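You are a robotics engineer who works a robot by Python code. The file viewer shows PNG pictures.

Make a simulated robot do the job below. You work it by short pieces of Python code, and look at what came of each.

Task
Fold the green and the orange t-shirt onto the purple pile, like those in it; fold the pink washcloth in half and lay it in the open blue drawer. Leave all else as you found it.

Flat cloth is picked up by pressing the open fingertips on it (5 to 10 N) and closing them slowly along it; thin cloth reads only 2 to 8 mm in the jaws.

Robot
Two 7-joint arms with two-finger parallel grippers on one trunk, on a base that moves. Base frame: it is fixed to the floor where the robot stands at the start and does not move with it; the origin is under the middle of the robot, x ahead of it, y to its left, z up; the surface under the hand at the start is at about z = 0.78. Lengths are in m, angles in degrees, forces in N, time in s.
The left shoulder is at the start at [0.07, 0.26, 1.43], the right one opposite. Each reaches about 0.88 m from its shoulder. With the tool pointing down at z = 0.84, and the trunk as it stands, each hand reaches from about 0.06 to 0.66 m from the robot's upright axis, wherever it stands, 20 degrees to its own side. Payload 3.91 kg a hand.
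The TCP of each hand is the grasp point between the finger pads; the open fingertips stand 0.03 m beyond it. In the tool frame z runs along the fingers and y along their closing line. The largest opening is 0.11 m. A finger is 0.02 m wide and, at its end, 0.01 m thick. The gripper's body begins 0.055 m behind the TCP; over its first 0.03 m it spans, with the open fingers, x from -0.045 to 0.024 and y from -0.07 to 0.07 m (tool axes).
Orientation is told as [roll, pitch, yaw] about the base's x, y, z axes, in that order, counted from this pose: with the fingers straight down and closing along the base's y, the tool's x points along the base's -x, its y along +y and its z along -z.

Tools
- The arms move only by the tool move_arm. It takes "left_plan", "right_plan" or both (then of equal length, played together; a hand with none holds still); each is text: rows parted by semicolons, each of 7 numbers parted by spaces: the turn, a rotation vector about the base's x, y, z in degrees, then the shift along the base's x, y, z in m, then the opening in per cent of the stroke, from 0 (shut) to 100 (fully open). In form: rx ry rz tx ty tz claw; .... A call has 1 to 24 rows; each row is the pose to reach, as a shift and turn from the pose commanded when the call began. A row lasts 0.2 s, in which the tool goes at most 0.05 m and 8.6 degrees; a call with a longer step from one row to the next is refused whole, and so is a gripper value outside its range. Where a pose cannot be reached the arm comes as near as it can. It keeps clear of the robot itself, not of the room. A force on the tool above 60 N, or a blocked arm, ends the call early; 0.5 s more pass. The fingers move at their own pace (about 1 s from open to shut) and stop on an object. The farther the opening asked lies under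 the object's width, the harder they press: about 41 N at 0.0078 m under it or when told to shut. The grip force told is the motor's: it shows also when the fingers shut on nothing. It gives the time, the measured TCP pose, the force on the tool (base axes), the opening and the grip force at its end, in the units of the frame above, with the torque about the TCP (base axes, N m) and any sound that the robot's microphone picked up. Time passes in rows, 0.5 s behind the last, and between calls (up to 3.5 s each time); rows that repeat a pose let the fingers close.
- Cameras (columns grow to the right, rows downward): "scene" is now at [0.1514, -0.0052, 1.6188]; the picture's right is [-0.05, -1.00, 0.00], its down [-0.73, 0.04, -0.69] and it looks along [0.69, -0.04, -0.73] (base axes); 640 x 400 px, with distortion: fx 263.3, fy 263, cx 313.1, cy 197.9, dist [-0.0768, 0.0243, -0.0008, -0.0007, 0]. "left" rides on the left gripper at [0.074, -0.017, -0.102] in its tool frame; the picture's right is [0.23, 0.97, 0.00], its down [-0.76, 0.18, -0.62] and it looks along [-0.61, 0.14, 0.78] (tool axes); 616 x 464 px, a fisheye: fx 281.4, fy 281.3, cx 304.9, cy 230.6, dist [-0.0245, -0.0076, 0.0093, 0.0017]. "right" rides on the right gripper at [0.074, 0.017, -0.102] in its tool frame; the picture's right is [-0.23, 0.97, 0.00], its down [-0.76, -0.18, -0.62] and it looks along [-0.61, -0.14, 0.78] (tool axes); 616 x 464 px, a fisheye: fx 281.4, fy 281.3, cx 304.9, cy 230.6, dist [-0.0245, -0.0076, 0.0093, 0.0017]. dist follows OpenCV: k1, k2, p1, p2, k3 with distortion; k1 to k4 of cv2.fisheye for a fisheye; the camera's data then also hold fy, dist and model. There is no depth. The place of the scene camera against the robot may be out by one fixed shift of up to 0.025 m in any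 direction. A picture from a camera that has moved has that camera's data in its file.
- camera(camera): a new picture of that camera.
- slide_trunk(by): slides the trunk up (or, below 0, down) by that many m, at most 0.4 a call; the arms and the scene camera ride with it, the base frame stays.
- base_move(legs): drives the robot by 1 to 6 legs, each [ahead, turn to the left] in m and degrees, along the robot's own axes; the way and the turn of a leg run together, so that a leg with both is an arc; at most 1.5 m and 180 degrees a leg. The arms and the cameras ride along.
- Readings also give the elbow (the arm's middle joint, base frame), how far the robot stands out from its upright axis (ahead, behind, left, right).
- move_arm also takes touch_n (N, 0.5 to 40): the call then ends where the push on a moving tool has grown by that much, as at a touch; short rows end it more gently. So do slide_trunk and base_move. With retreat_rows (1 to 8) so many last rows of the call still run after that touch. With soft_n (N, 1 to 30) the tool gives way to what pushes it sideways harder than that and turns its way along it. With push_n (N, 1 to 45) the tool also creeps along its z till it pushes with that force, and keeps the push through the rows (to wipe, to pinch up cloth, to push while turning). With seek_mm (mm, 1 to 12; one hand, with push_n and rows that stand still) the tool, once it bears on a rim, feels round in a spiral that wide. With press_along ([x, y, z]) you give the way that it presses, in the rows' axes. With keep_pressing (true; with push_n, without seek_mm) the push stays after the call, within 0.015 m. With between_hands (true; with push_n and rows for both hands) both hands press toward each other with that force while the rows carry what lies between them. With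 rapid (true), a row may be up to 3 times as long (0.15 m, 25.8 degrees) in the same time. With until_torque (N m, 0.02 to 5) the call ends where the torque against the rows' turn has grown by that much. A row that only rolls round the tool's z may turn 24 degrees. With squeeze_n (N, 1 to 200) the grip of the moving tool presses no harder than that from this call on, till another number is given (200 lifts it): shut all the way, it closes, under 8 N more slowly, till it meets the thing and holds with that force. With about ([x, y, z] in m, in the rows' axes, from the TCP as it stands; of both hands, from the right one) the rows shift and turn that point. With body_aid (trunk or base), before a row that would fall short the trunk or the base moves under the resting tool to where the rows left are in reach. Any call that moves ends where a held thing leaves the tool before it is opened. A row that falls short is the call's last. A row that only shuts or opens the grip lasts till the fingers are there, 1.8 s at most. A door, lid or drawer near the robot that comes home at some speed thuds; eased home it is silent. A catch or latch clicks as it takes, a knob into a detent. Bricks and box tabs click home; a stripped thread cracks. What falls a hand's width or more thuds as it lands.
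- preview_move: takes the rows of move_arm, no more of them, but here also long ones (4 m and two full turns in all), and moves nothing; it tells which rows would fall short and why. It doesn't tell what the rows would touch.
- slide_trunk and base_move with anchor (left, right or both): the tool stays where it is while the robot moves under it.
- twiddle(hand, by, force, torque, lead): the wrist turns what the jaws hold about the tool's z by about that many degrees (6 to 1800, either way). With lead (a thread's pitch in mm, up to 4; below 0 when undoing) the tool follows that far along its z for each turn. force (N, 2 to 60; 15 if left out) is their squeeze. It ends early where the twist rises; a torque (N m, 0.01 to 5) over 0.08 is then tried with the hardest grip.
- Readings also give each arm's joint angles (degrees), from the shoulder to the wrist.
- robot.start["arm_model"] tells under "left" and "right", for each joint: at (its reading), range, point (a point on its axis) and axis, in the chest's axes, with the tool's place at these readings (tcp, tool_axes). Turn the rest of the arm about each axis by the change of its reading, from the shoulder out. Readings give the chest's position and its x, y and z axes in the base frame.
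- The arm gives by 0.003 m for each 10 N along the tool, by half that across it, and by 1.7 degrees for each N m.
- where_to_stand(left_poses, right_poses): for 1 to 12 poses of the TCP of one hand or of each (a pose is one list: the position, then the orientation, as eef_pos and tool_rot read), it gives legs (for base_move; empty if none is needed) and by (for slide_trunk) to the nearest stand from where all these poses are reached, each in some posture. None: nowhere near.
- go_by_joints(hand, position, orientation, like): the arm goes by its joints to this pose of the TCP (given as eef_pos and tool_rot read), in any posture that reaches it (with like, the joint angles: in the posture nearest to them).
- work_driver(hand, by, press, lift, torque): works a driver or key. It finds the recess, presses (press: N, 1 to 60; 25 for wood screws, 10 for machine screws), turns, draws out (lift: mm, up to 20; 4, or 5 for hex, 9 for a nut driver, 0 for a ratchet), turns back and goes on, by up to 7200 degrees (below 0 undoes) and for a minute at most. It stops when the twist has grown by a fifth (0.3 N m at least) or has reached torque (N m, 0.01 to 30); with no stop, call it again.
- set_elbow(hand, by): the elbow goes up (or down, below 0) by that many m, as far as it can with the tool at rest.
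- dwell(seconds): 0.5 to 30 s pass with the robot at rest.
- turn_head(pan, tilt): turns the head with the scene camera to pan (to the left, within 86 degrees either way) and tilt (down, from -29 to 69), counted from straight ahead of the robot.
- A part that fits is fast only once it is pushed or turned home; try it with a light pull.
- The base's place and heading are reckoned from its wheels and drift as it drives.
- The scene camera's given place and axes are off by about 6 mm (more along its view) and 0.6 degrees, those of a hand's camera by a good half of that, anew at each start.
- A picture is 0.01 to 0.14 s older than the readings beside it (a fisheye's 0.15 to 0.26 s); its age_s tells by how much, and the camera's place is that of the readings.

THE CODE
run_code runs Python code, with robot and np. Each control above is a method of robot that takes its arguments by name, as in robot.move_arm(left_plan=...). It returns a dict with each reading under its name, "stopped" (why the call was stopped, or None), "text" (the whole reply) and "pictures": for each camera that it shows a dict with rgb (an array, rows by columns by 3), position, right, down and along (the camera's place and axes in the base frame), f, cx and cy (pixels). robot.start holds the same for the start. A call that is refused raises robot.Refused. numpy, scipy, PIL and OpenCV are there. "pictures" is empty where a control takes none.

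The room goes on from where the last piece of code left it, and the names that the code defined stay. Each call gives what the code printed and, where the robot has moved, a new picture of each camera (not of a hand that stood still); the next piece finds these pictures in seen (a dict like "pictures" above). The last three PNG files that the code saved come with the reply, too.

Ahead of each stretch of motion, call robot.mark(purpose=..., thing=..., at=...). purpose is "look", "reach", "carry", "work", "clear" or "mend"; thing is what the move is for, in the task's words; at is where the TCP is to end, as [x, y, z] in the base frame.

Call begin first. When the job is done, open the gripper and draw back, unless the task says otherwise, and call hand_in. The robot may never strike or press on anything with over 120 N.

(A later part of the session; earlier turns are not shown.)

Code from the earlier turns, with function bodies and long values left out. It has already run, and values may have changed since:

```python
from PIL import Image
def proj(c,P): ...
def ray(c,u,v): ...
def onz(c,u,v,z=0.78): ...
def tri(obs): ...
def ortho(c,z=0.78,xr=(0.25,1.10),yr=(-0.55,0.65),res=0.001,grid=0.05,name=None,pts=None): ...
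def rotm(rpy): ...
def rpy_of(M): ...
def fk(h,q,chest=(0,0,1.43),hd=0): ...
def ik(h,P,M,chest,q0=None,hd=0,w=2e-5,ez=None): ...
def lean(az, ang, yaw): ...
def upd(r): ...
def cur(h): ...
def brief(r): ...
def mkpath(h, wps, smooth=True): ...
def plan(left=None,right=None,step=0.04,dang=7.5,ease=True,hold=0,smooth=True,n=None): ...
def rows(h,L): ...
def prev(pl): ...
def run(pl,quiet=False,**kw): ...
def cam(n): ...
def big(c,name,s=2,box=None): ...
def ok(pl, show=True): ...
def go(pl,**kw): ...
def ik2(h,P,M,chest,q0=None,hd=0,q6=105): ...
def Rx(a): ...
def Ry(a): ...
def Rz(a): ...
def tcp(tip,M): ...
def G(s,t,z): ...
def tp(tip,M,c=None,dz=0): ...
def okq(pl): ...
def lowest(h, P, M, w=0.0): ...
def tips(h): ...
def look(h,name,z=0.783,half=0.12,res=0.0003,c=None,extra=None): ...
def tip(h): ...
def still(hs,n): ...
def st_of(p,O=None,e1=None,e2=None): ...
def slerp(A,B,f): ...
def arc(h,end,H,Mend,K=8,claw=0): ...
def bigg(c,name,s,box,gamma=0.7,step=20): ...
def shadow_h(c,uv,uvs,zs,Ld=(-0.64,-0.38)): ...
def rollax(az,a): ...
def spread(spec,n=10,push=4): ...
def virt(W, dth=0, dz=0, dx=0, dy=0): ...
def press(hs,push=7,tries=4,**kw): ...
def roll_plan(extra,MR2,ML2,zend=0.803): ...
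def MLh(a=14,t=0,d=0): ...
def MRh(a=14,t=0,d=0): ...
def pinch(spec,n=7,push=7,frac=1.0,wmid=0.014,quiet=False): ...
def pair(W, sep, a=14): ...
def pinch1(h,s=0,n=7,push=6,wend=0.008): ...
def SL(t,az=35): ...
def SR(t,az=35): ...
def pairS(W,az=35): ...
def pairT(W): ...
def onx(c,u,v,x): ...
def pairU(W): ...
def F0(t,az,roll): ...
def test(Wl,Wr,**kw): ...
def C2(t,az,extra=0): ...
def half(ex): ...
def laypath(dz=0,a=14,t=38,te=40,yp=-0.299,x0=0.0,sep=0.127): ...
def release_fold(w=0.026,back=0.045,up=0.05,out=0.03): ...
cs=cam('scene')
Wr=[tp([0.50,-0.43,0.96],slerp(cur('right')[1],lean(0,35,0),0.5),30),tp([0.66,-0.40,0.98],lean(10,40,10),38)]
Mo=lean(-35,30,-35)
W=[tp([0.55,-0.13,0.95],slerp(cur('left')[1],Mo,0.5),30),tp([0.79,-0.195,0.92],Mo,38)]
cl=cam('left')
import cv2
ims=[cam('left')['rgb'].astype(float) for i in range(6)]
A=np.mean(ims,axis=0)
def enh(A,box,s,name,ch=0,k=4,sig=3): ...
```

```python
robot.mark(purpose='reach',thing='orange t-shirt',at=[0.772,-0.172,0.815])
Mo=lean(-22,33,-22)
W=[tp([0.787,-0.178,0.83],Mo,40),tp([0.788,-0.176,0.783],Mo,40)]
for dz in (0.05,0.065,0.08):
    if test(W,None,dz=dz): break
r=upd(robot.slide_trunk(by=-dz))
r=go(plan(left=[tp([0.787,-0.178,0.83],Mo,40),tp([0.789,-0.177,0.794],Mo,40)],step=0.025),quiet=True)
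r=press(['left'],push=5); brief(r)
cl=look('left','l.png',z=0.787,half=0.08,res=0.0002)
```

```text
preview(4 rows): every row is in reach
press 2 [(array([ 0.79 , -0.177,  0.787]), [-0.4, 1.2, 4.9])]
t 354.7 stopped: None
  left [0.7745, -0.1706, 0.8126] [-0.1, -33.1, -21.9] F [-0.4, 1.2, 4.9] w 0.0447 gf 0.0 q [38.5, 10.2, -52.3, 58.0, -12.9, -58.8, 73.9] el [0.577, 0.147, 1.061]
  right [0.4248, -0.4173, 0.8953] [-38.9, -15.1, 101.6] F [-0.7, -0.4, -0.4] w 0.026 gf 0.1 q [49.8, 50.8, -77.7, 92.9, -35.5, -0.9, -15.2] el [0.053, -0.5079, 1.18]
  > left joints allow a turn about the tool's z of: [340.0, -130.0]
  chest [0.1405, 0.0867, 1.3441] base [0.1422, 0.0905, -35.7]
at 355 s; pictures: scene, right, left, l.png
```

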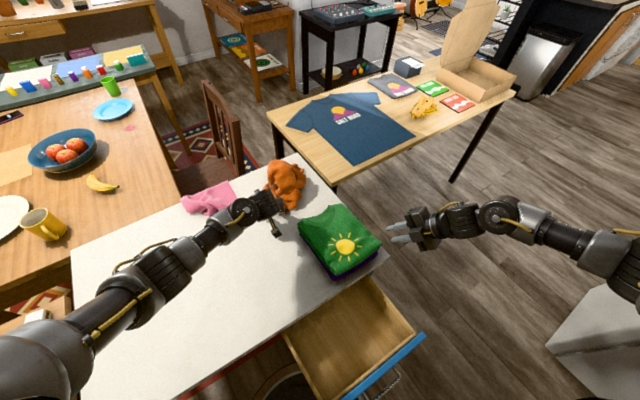

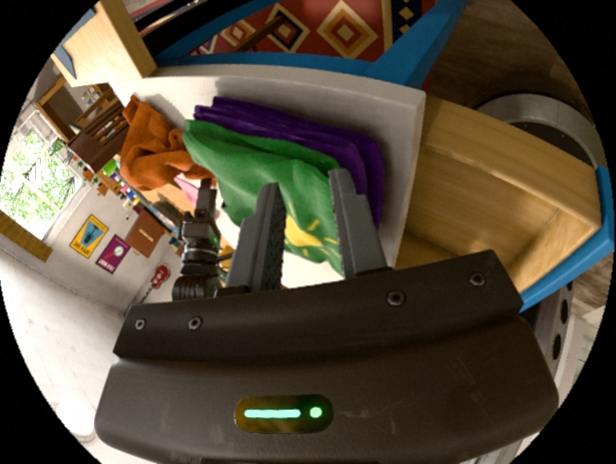

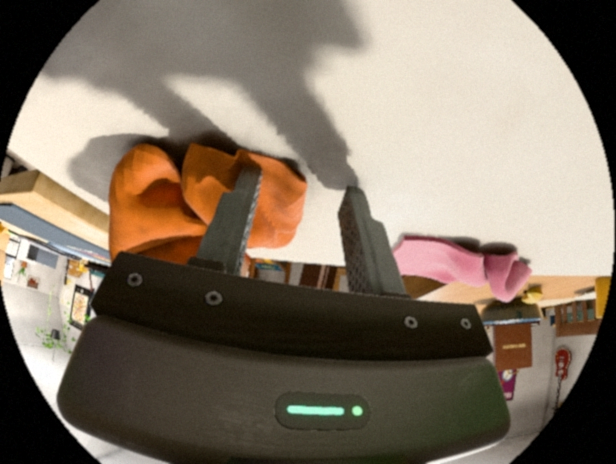

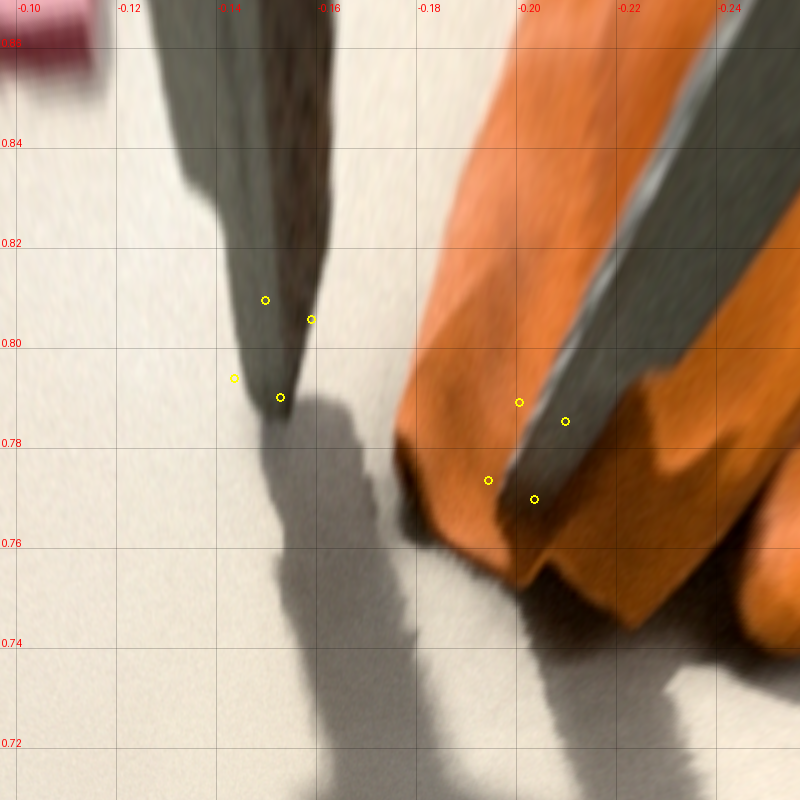

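```python
r=pinch({'left':-1},n=7,push=4.5)
tl=tip('left'); print(tl)
robot.mark(purpose='work',thing='orange t-shirt, shake out',at=[0.77,-0.2,1.27])
W=[tp(tl+[0,-0.003,0.05],Mo,0),tp([0.80,-0.215,1.0],lean(-30,48,-30),0),tp([0.795,-0.215,1.27],lean(-40,80,-40),0)]
Wr=[tp([0.45,-0.43,0.93],cur('right')[1],30),tp([0.48,-0.44,1.0],slerp(cur('right')[1],lean(-10,60,-10),0.5),40),tp([0.52,-0.43,1.06],lean(-10,60,-10),60)]
pl=plan(left=W,right=Wr,step=0.035)
if ok(pl):
    r=run(pl)
cs=cam('scene'); bigg(cs,'s.png',4,(200,40,400,280),gamma=0.9)
```

```text
t 357.9 stopped: None
  left [0.7663, -0.1892, 0.8127] [0.2, -33.3, -22.3] F [-0.6, -0.1, 2.5] w 0.0026 gf 18.4 q [39.7, 7.6, -53.8, 55.1, -11.2, -58.8, 73.4] el [0.572, 0.129, 1.065]
  right [0.4249, -0.4175, 0.8953] [-38.9, -15.2, 101.6] F [-0.6, -0.3, -0.4] w 0.026 gf 0.0 q [49.8, 50.9, -77.7, 92.9, -35.6, -0.9, -15.2] el [0.053, -0.5079, 1.18]
  > left joints allow a turn about the tool's z of: [340.0, -130.0]
  chest [0.1408, 0.0865, 1.3441] base [0.1422, 0.0905, -35.7]
[ 0.782 -0.195  0.788]
preview(17 rows): every row is in reach
t 362.0 stopped: None
  left [0.7728, -0.1966, 1.2736] [0.4, -79.6, -40.0] F [0.0, 0.0, -0.8] w 0.0023 gf 18.6 q [64.3, 29.9, -60.9, 112.6, -7.7, -75.6, 71.9] el [0.701, 0.209, 1.21]
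  right [0.4945, -0.4258, 1.0747] [-0.3, -60.1, -9.3] F [-0.8, 0.2, 0.1] w 0.065 gf 0.0 q [44.7, 50.2, -57.1, 118.6, -27.3, -42.9, 81.0] el [0.046, -0.503, 1.169]
  > left joints allow a turn about the tool's z of: [360.0, -190.0]
  > right joints allow a turn about the tool's z of: [90.0, -260.0]
  chest [0.1411, 0.086, 1.3439] base [0.1422, 0.0905, -35.7]
at 362 s; pictures: scene, right, left, s.png
```

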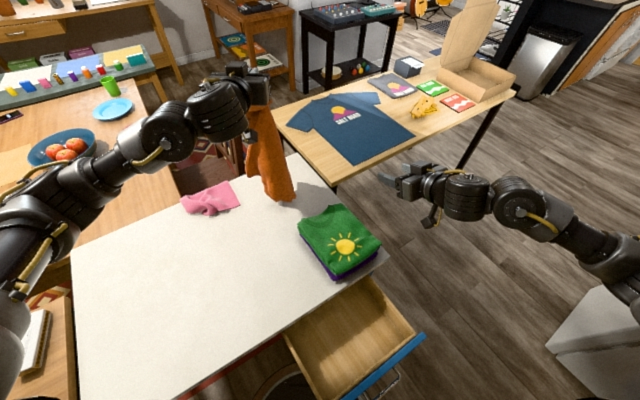

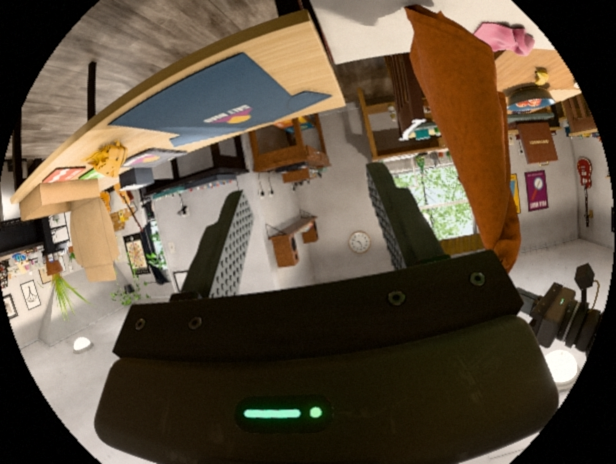

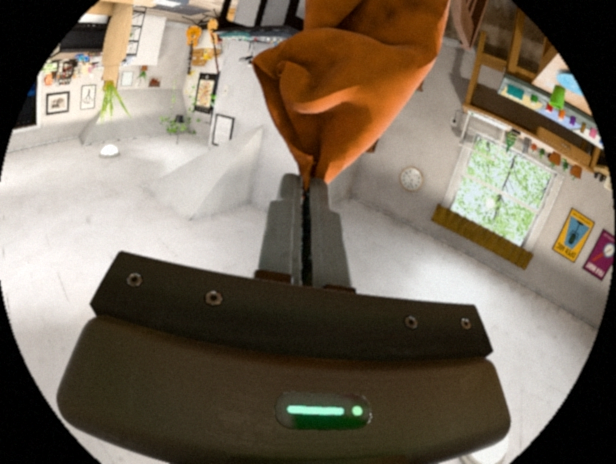

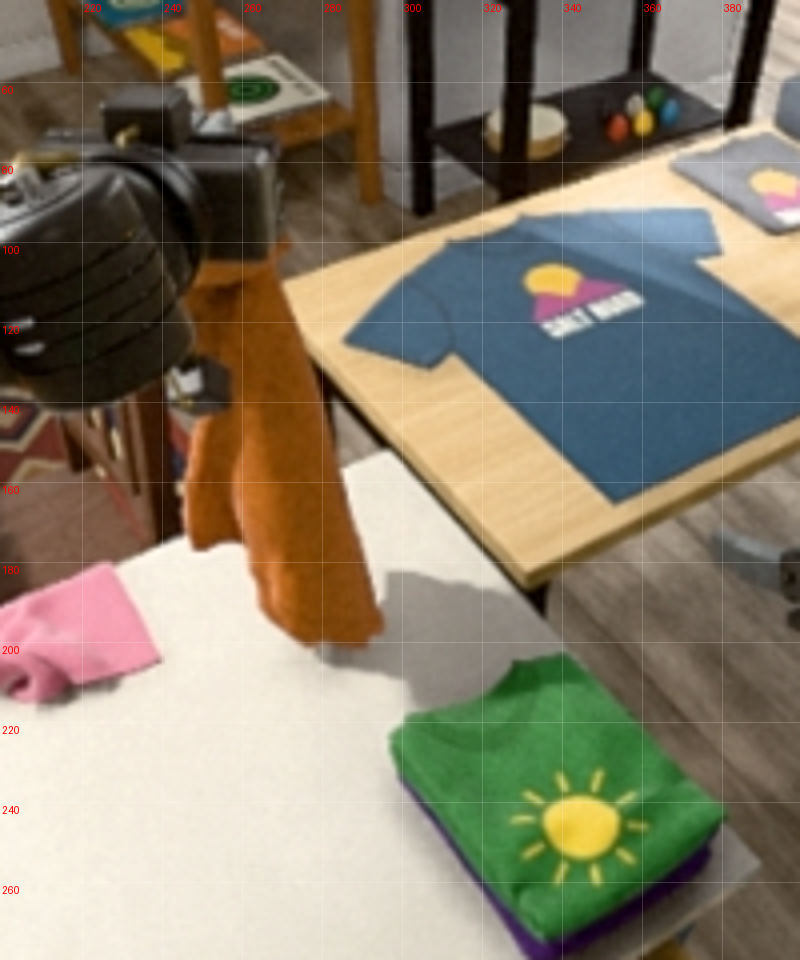

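```python
robot.mark(purpose='carry',thing='orange t-shirt',at=[0.70,0.19,1.44])
r=upd(robot.slide_trunk(by=0.085))
E=virt([tp([0.73,0.17,1.44],lean(-30,90,-30),0)],dth=33.5)
pl=plan(left=E,step=0.03)
r=go(pl,quiet=True)
r=upd(robot.base_move(legs=[[0,33]])); brief(r)
r=upd(robot.dwell(seconds=1.5))
cs=cam('scene'); bigg(cs,'s.png',4,(180,20,400,280),gamma=0.8); cr=cam('right'); bigg(cr,'r.png',2,(200,0,616,400),gamma=0.6,step=40)
```

```text
t 368.4 stopped: None
  left [0.7031, 0.1867, 1.4413] [109.2, -89.9, -138.5] F [-0.1, 0.0, -0.7] w 0.0023 gf 18.2 q [62.6, 33.8, -36.9, 135.9, -55.3, -60.0, 105.4] el [0.526, 0.529, 1.301]
  right [0.7196, -0.1436, 1.1597] [-0.4, -60.2, 24.5] F [-1.1, -0.2, 0.0] w 0.065 gf 0.0 q [45.2, 50.4, -57.8, 118.6, -27.0, -42.8, 81.1] el [0.39, -0.457, 1.256]
  chest [0.1413, 0.086, 1.4287] base [0.1431, 0.0862, -1.7]
at 370 s; pictures: scene, right, left, s.png, r.png
```

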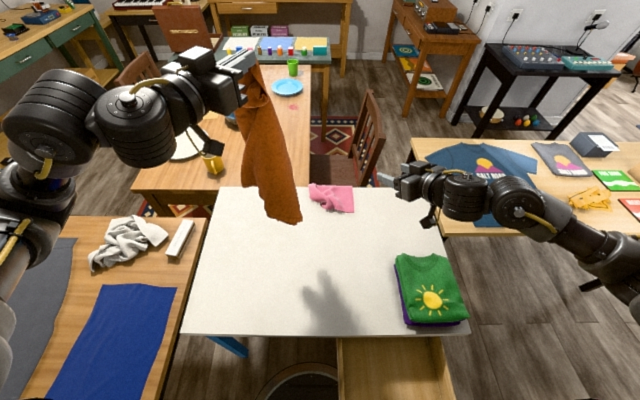

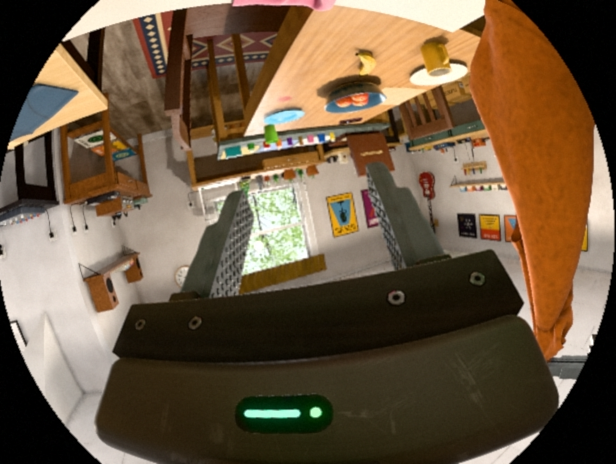

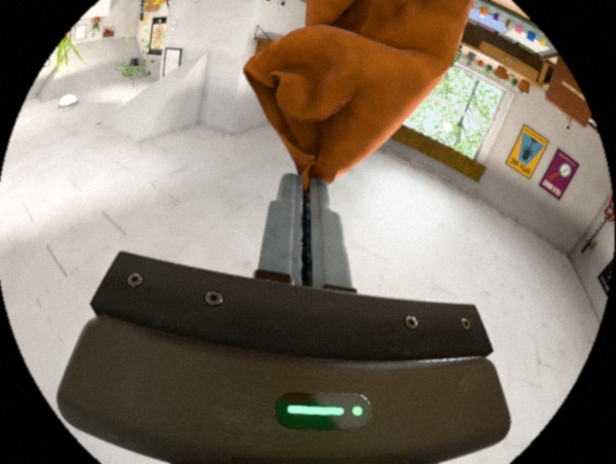

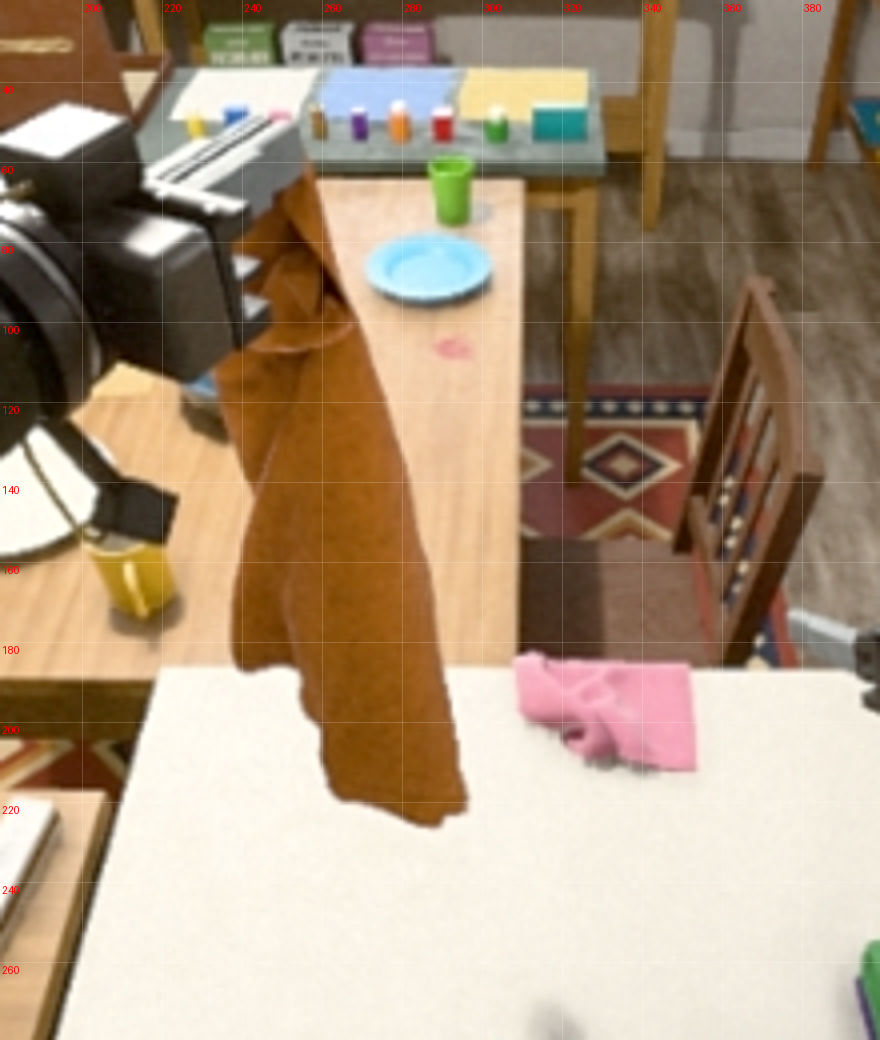

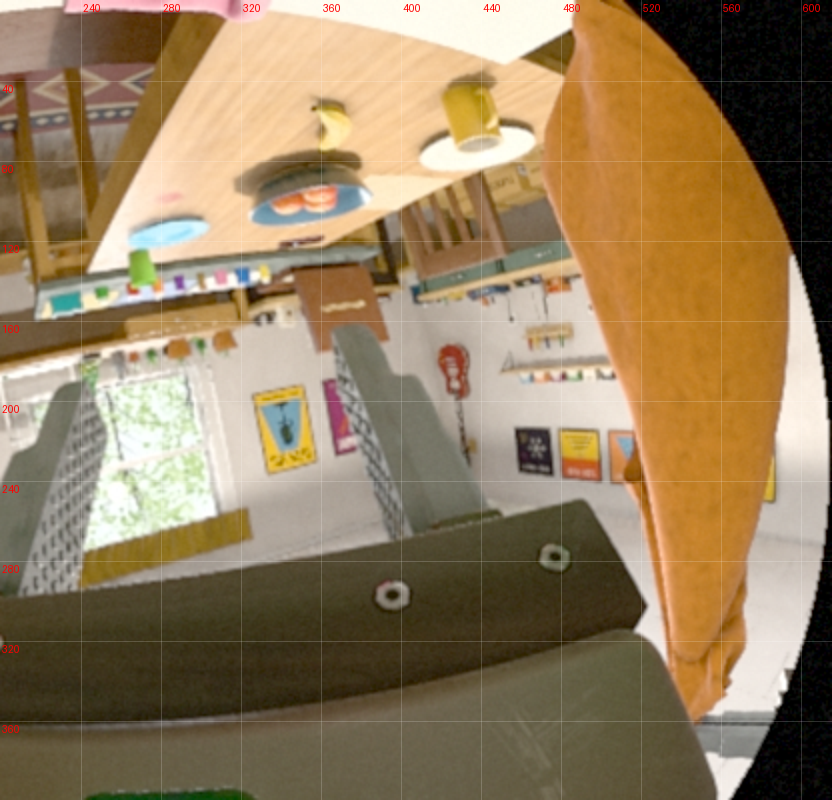

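```python
robot.mark(purpose='reach',thing='orange t-shirt, hem corner',at=[0.62,-0.08,1.03])
Mr=lean(62,85,62)
pl=plan(right=[tp([0.64,-0.055,1.03],Mr,65)],step=0.035)
r=go(pl)
cs=cam('scene'); cr=cam('right'); bigg(cs,'s.png',8,(220,130,320,240),gamma=0.7,step=10); bigg(cr,'r.png',3,(200,0,520,330),gamma=0.6,step=20)
enh(cr['rgb'].astype(float),(260,0,480,240),4,'e.png',ch=0,k=6,sig=4)
```

```text
t 372.6 stopped: None
  left [0.703, 0.1873, 1.4414] [122.6, -89.9, -152.0] F [0.0, 0.0, -0.9] w 0.0023 gf 17.9 q [62.6, 33.8, -36.9, 135.9, -55.3, -60.0, 105.4] el [0.526, 0.529, 1.302]
  right [0.6257, -0.0812, 1.0324] [-0.1, -84.9, 62.4] F [-1.1, -0.8, 0.4] w 0.071 gf 0.0 q [24.5, 46.2, -63.4, 95.4, -2.6, 22.4, 40.6] el [0.323, -0.434, 1.178]
  > right joints allow a turn about the tool's z of: [150.0, -230.0]
  chest [0.1412, 0.0864, 1.4288] base [0.1431, 0.0862, -1.7]
at 373 s; pictures: scene, right, left, s.png, r.png, e.png
```

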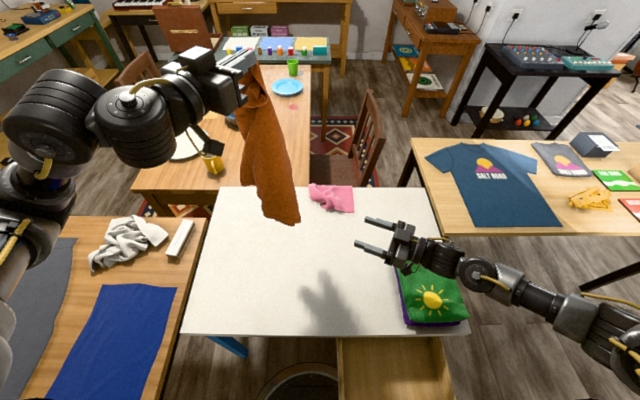

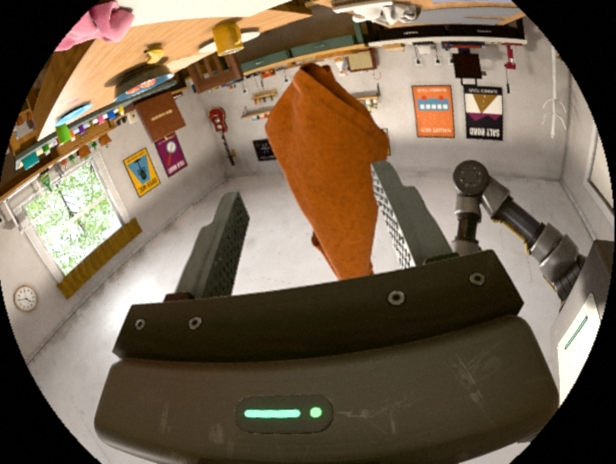

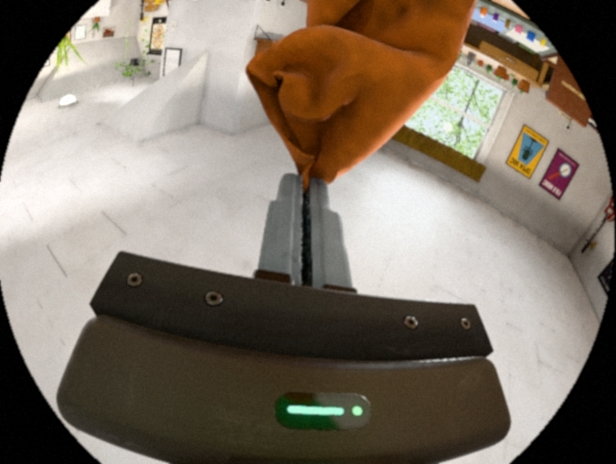

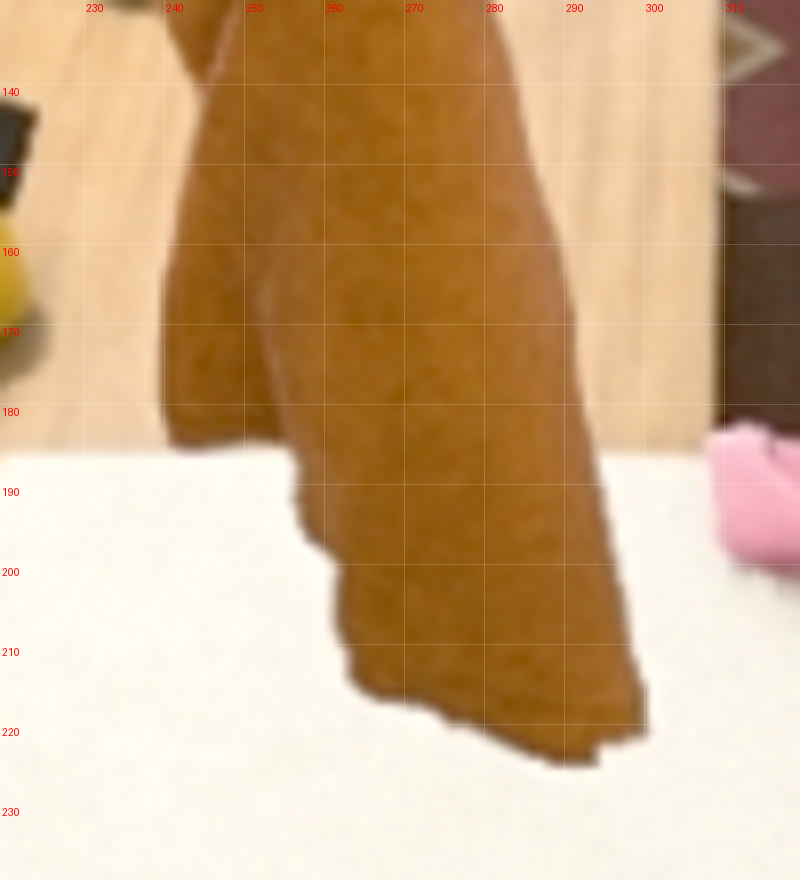

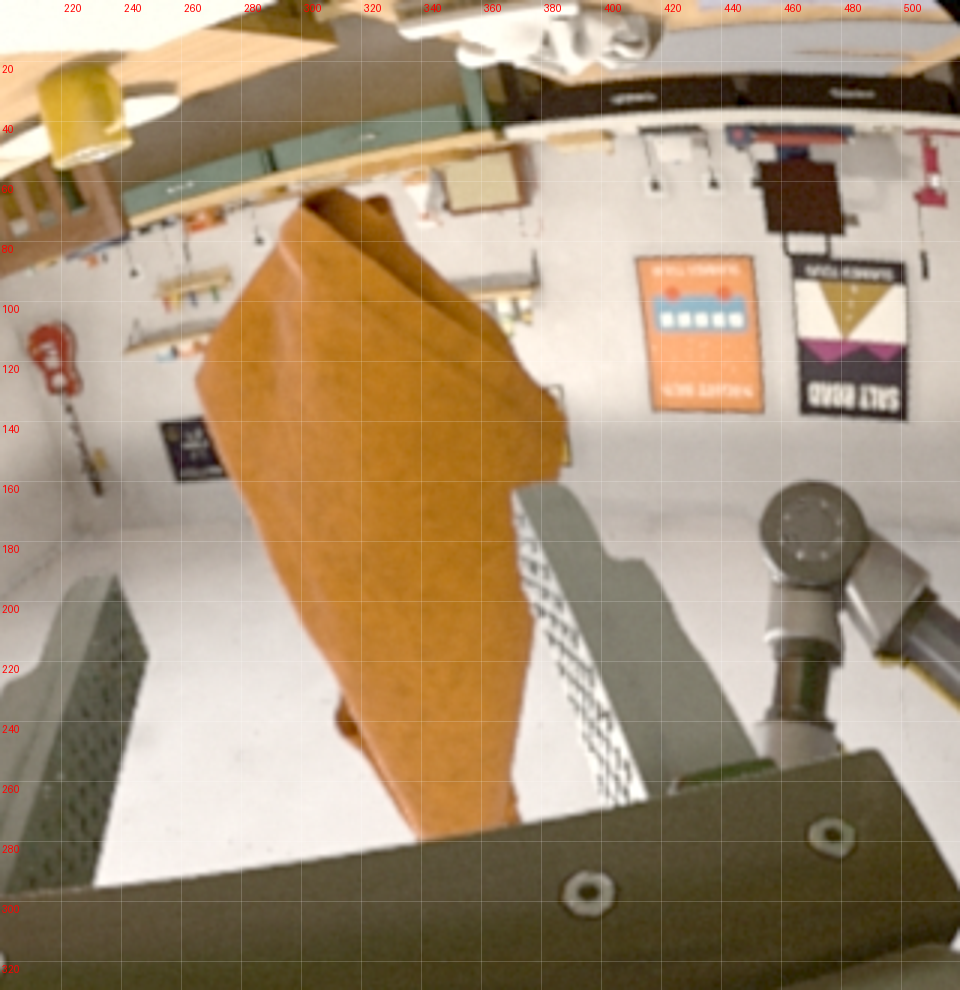

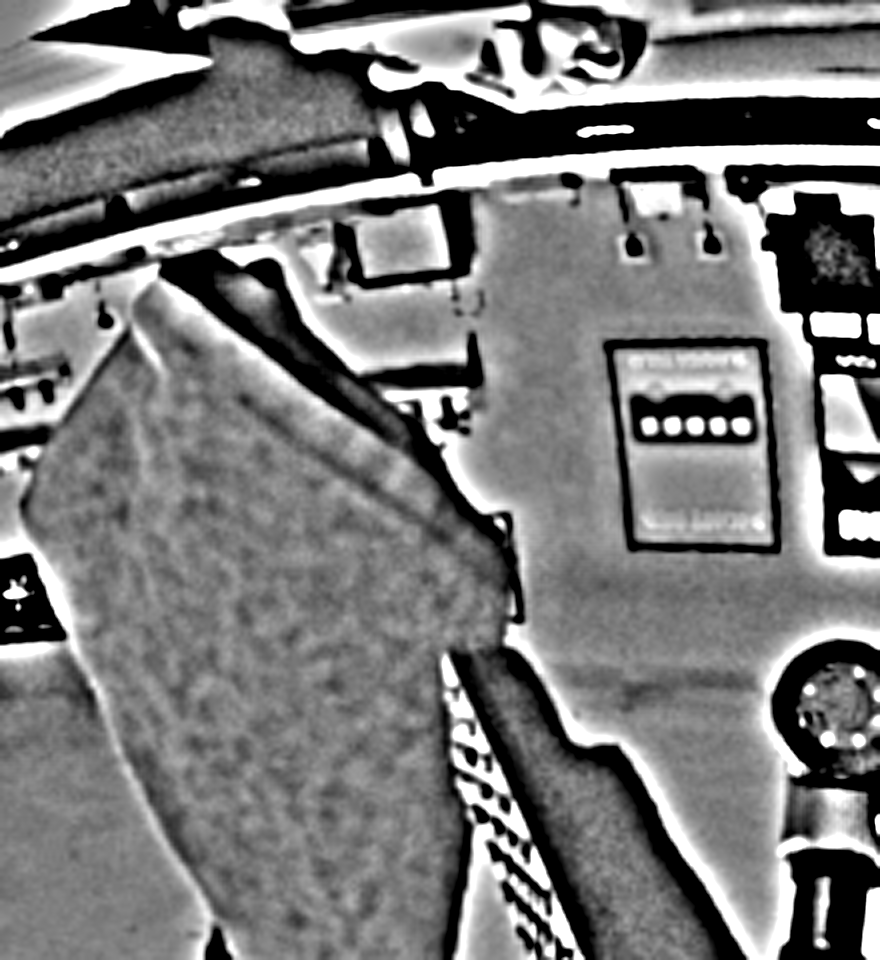

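```python
def epi(c1,u,v,c2,zs):
    return [(round(z,3),onz(c1,u,v,z).round(3),np.round(proj(c2,onz(c1,u,v,z)),0)) for z in zs]
for uv in ((300,221),(292,225),(264,216),(258,196),(241,185)):
    print(uv)
    for e in epi(cs,*uv,cr,np.arange(0.90,1.12,0.025)): print('   ',e)
bigg(cr,'r.png',8,(260,50,395,165),gamma=0.6,step=10)
```

```text
(300, 221)
    (np.float64(0.9), array([0.746, 0.108, 0.9  ]), array([267.,  23.]))
    (np.float64(0.925), array([0.73 , 0.107, 0.925]), array([283.,  38.]))
    (np.float64(0.95), array([0.713, 0.106, 0.95 ]), array([301.,  55.]))
    (np.float64(0.975), array([0.697, 0.105, 0.975]), array([319.,  73.]))
    (np.float64(1.0), array([0.681, 0.104, 1.   ]), array([338.,  94.]))
    (np.float64(1.025), array([0.665, 0.103, 1.025]), array([356., 115.]))
    (np.float64(1.05), array([0.648, 0.102, 1.05 ]), array([375., 137.]))
    (np.float64(1.075), array([0.632, 0.101, 1.075]), array([392., 160.]))
    (np.float64(1.1), array([0.616, 0.1  , 1.1  ]), array([409., 182.]))
(292, 225)
    (np.float64(0.9), array([0.732, 0.133, 0.9  ]), array([289.,  19.]))
    (np.float64(0.925), array([0.716, 0.131, 0.925]), array([305.,  34.]))
    (np.float64(0.95), array([0.7 , 0.13, 0.95]), array([321.,  51.]))
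    (np.float64(0.975), array([0.684, 0.128, 0.975]), array([338.,  70.]))
    (np.float64(1.0), array([0.669, 0.126, 1.   ]), array([355.,  89.]))
    (np.float64(1.025), array([0.653, 0.124, 1.025]), array([373., 110.]))
    (np.float64(1.05), array([0.637, 0.122, 1.05 ]), array([389., 132.]))
    (np.float64(1.075), array([0.621, 0.12 , 1.075]), array([405., 154.]))
    (np.float64(1.1), array([0.606, 0.119, 1.1  ]), array([420., 176.]))
(264, 216)
    (np.float64(0.9), array([0.769, 0.225, 0.9  ]), array([300.,  28.]))
    (np.float64(0.925), array([0.752, 0.22 , 0.925]), array([312.,  40.]))
    (np.float64(0.95), array([0.735, 0.215, 0.95 ]), array([325.,  54.]))
    (np.float64(0.975), array([0.718, 0.21 , 0.975]), array([338.,  68.]))
    (np.float64(1.0), array([0.701, 0.205, 1.   ]), array([352.,  84.]))
    (np.float64(1.025), array([0.684, 0.199, 1.025]), array([366., 100.]))
    (np.float64(1.05), array([0.667, 0.194, 1.05 ]), array([380., 118.]))
    (np.float64(1.075), array([0.65 , 0.189, 1.075]), array([394., 136.]))
    (np.float64(1.1), array([0.633, 0.184, 1.1  ]), array([407., 155.]))
(258, 196)
    (np.float64(0.9), array([0.853, 0.252, 0.9  ]), array([267.,  42.]))
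    (np.float64(0.925), array([0.833, 0.246, 0.925]), array([277.,  52.]))
    (np.float64(0.95), array([0.813, 0.24 , 0.95 ]), array([289.,  63.]))
    (np.float64(0.975), array([0.793, 0.234, 0.975]), array([301.,  75.]))
    (np.float64(1.0), array([0.773, 0.228, 1.   ]), array([314.,  88.]))
    (np.float64(1.025), array([0.753, 0.222, 1.025]), array([327., 102.]))
    (np.float64(1.05), array([0.733, 0.216, 1.05 ]), array([341., 117.]))
    (np.float64(1.075), array([0.713, 0.21 , 1.075]), array([355., 133.]))
    (np.float64(1.1), array([0.693, 0.204, 1.1  ]), array([369., 150.]))
(241, 185)
    (np.float64(0.9), array([0.905, 0.318, 0.9  ]), array([265.,  47.]))
    (np.float64(0.925), array([0.884, 0.31 , 0.925]), array([275.,  56.]))
    (np.float64(0.95), array([0.862, 0.301, 0.95 ]), array([284.,  65.]))
    (np.float64(0.975), array([0.84 , 0.293, 0.975]), array([295.,  75.]))
    (np.float64(1.0), array([0.818, 0.285, 1.   ]), array([306.,  87.]))
    (np.float64(1.025), array([0.796, 0.276, 1.025]), array([318.,  99.]))
    (np.float64(1.05), array([0.774, 0.268, 1.05 ]), array([330., 112.]))
    (np.float64(1.075), array([0.752, 0.26 , 1.075]), array([343., 126.]))
    (np.float64(1.1), array([0.73 , 0.251, 1.1  ]), array([356., 140.]))
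at 373 s; pictures: r.png
```

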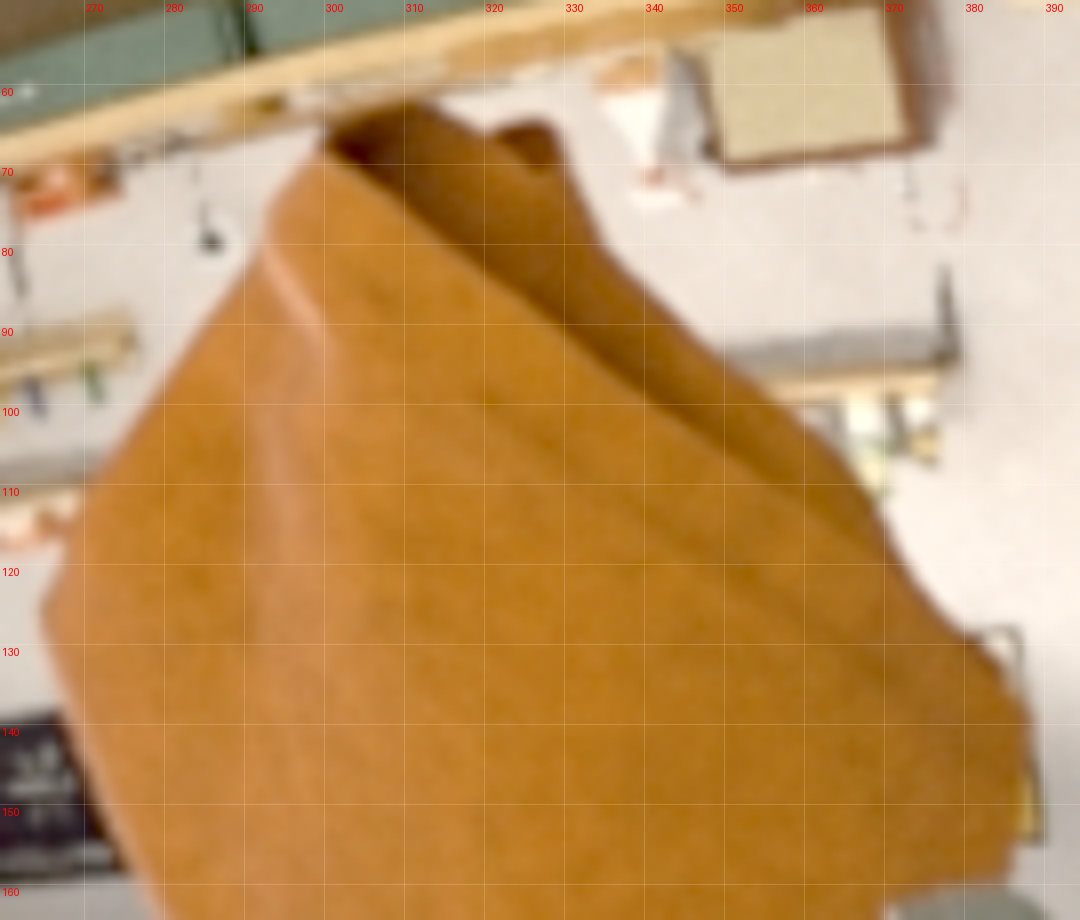

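```python
robot.mark(purpose='work',thing='orange t-shirt, lay out',at=[0.45,0.12,0.83])
def SLa(t,az): return lean(az,t,az)
Wl=[tp([0.83,0.225,1.34],SLa(80,-40),0),tp([0.872,0.252,1.272],SLa(72,-45),0),tp([0.835,0.243,1.225],SLa(68,-47),0),tp([0.72,0.203,1.11],SLa(58,-47),0),tp([0.58,0.155,0.965],SLa(48,-47),0),tp([0.485,0.12,0.86],SLa(40,-47),0),tp([0.462,0.112,0.81],SLa(38,-47),0)]
Wr=[tp([0.63,-0.09,1.02],lean(50,68,50),55),tp([0.63,-0.11,1.0],lean(42,55,42),48)]+[tp([0.64,-0.12,0.97],lean(35,40,35),40)]*5
pl=plan(left=Wl,right=Wr,step=0.035)
r=go(pl)
cs=cam('scene'); ortho(cs,z=0.79,xr=(0.38,1.0),yr=(-0.12,0.48),res=0.0007,name='s.png')
```

```text
t 379.6 stopped: None
  left [0.4505, 0.1246, 0.8336] [-0.1, -38.0, -46.9] F [0.1, -0.1, -0.2] w 0.0023 gf 18.8 q [-3.9, 22.7, -57.9, 100.8, 3.4, -42.8, 15.0] el [0.216, 0.466, 1.07]
  right [0.625, -0.1315, 0.9934] [0.1, -39.8, 35.2] F [-0.5, -0.1, -0.3] w 0.0439 gf 0.0 q [36.0, 48.3, -65.9, 112.4, -32.6, -38.4, 74.1] el [0.364, -0.445, 1.216]
  > left joints allow a turn about the tool's z of: [250.0, -150.0]
  > right joints allow a turn about the tool's z of: [100.0, -260.0]
  chest [0.1414, 0.0864, 1.4289] base [0.1431, 0.0862, -1.7]
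at 380 s; pictures: scene, right, left, s.png
```

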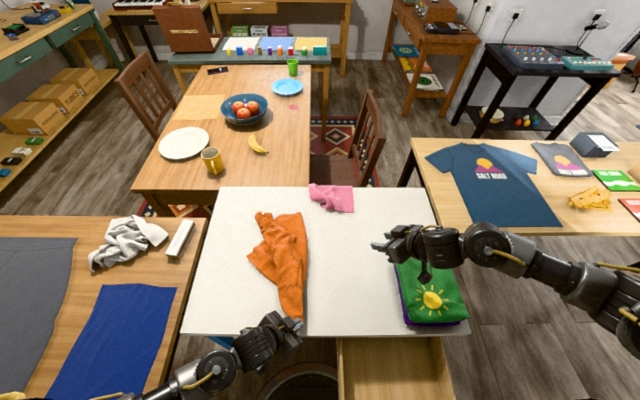

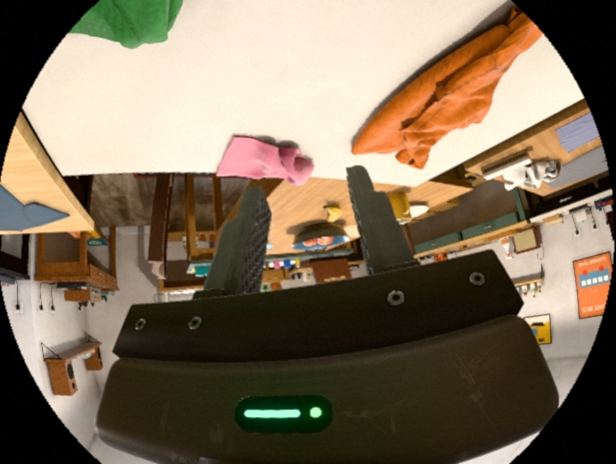

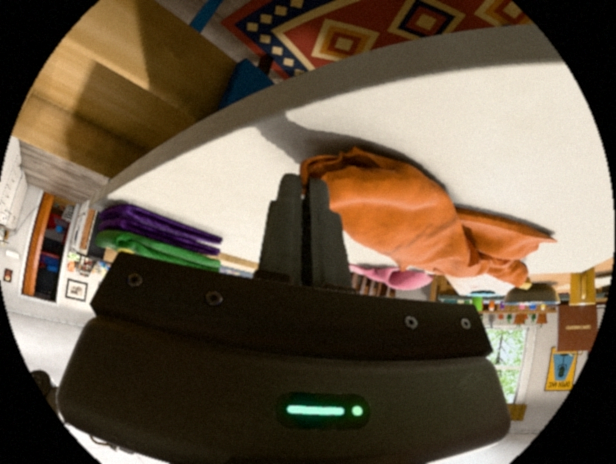

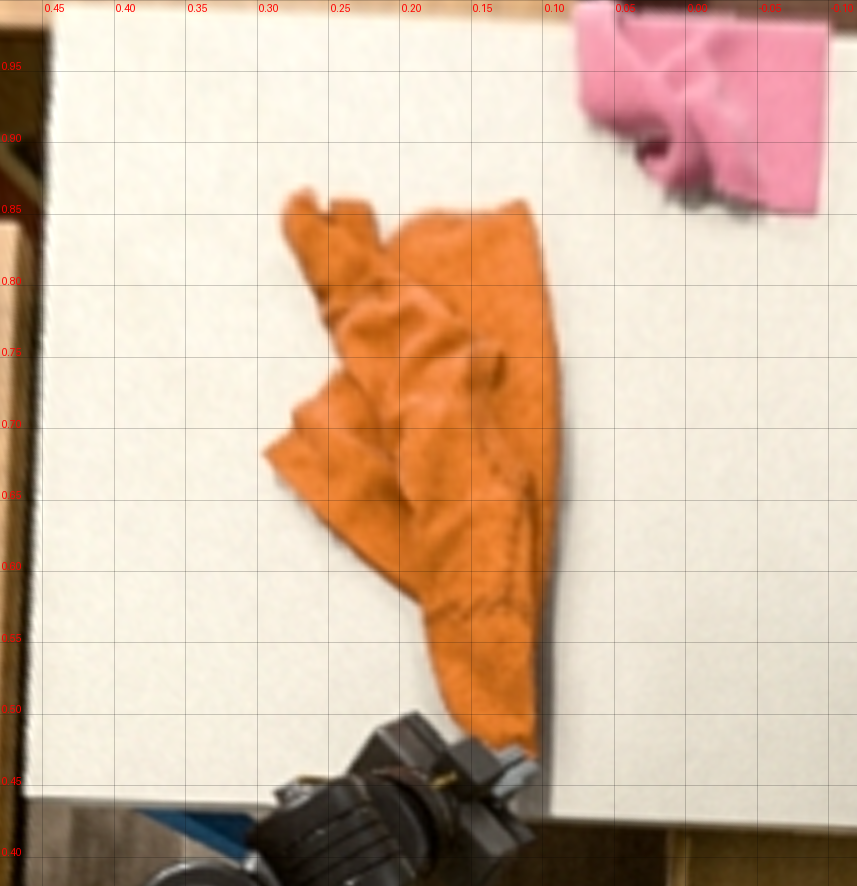

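```python
bigg(cs,'s.png',10,(240,205,320,300),gamma=1.0,step=10)
enh(cs['rgb'].astype(float),(240,205,320,300),10,'e.png',ch=1,k=5,sig=3)
cr=cam('right'); bigg(cr,'r.png',5,(345,0,550,175),gamma=1.0)
```

```text
at 380 s; pictures: s.png, e.png, r.png
```

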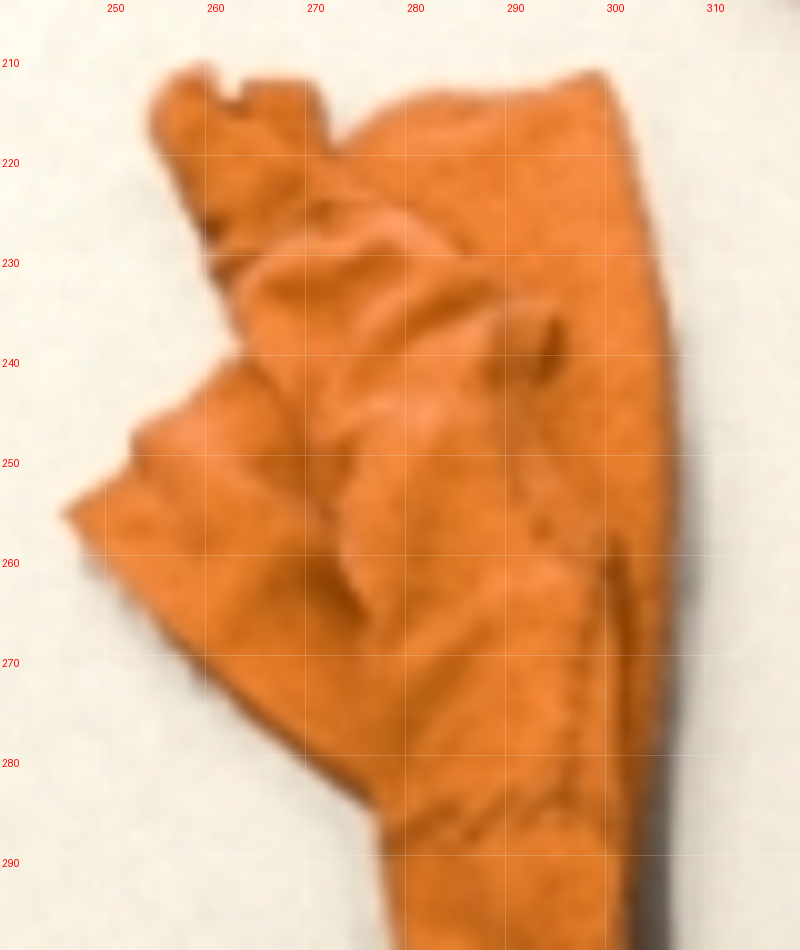

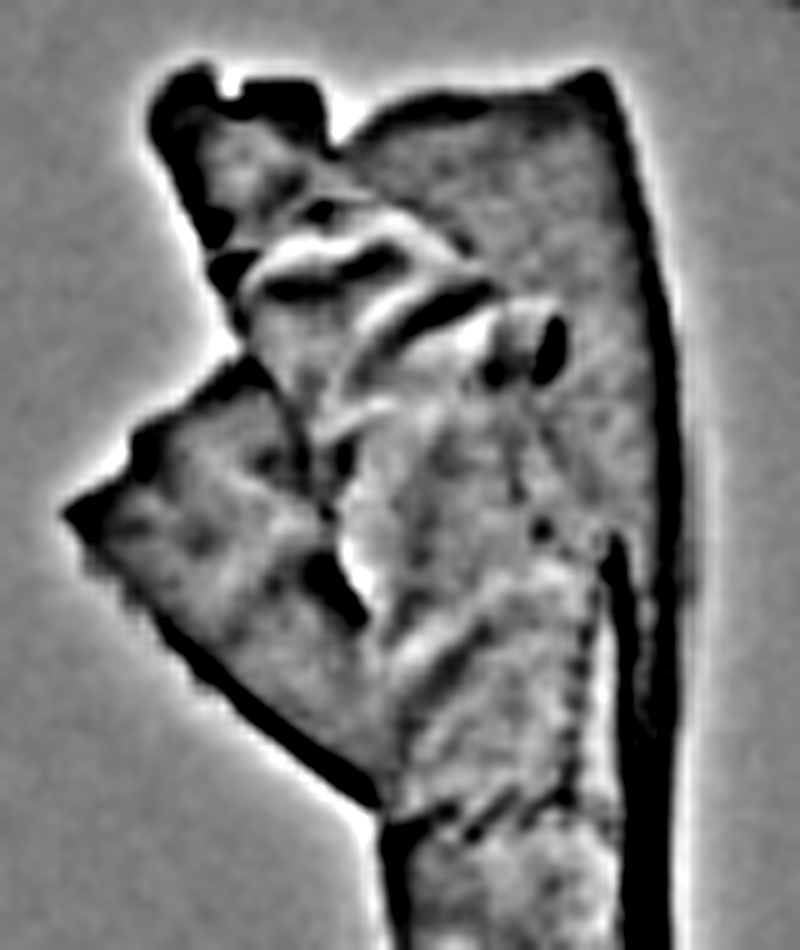

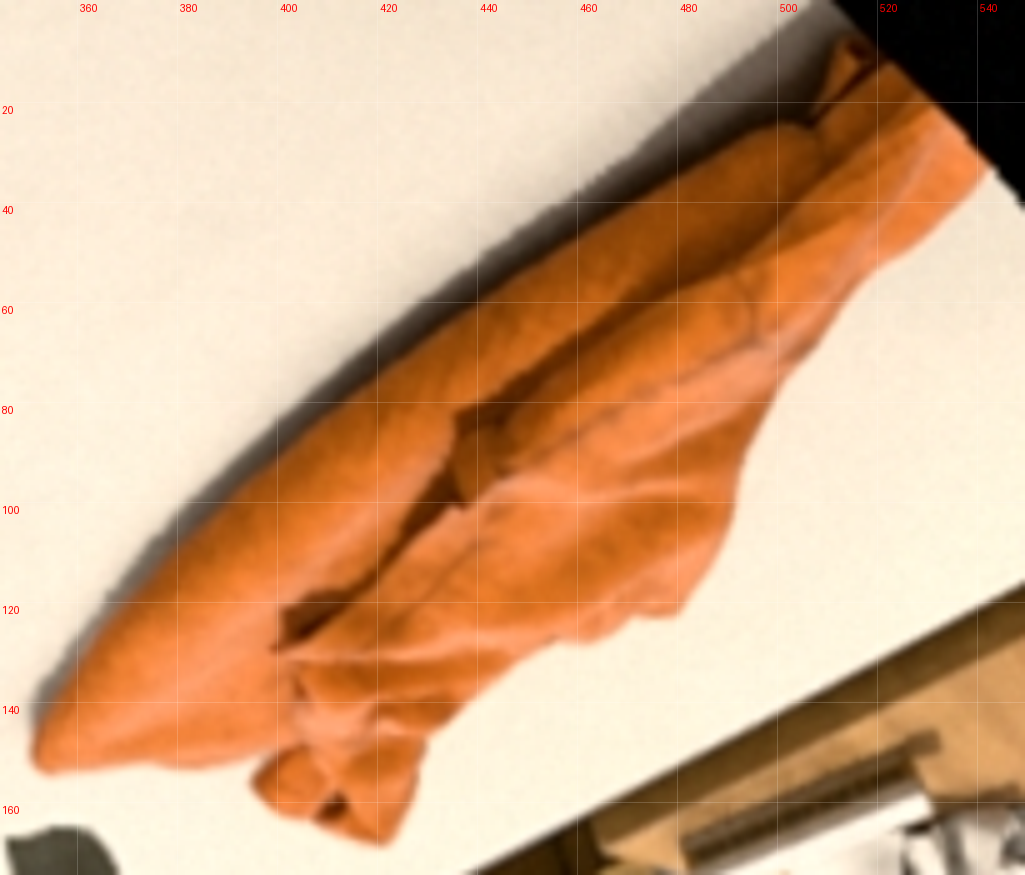

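```python
tl=tip('left'); ML=cur('left')[1]
robot.mark(purpose='clear',thing='orange t-shirt',at=[0.45,0.14,0.9])
r=go({'left':[tp(tl+[0,0,-0.004],ML,10),tp(tl+[0,0,-0.005],ML,22),tp(tl+[0,0,-0.003],ML,24)]},quiet=True)
robot.mark(purpose='reach',thing='orange t-shirt, hem corners',at=[0.68,0.30,0.88])
Wl=[tp(tl+[-0.01,0.012,0.03],ML,26),tp([0.53,0.22,0.92],SLa(32,-38),34),tp([0.685,0.29,0.985],SLa(25,-25),38)]
Wr=[tp([0.68,-0.07,0.975],SLa(38,30),40),tp([0.75,0.03,0.985],SLa(36,25),40),tp([0.84,0.135,0.99],SLa(34,20),40)]
r=go(plan(left=Wl,right=Wr,step=0.04),quiet=True)
r=upd(robot.slide_trunk(by=-0.125)); brief(r)
cs=cam('scene')
cl=look('left','l.png',z=0.787,half=0.12,res=0.0003,c=[0.70,0.25]); cr=look('right','r.png',z=0.79,half=0.12,res=0.0003,c=[0.80,0.17])
enh(cr['rgb'].astype(float),(220,0,520,200),4,'e.png',ch=1,k=6,sig=4)
```

```text
t 386.5 stopped: None
  left [0.6738, 0.2957, 0.8873] [-0.1, -24.9, -25.4] F [-0.6, 0.1, 0.0] w 0.0408 gf 0.2 q [46.5, 39.4, -58.8, 104.7, -71.4, -42.3, 108.3] el [0.462, 0.556, 1.103]
  right [0.8235, 0.1298, 0.8904] [0.0, -34.2, 19.9] F [-0.4, -0.1, -0.1] w 0.0439 gf 0.0 q [59.5, -5.7, -68.0, 48.0, -39.9, -44.0, 83.2] el [0.532, -0.121, 1.124]
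  chest [0.1407, 0.0867, 1.3037] base [0.1431, 0.0862, -1.7]
at 387 s; pictures: scene, right, left, l.png, r.png, e.png
```

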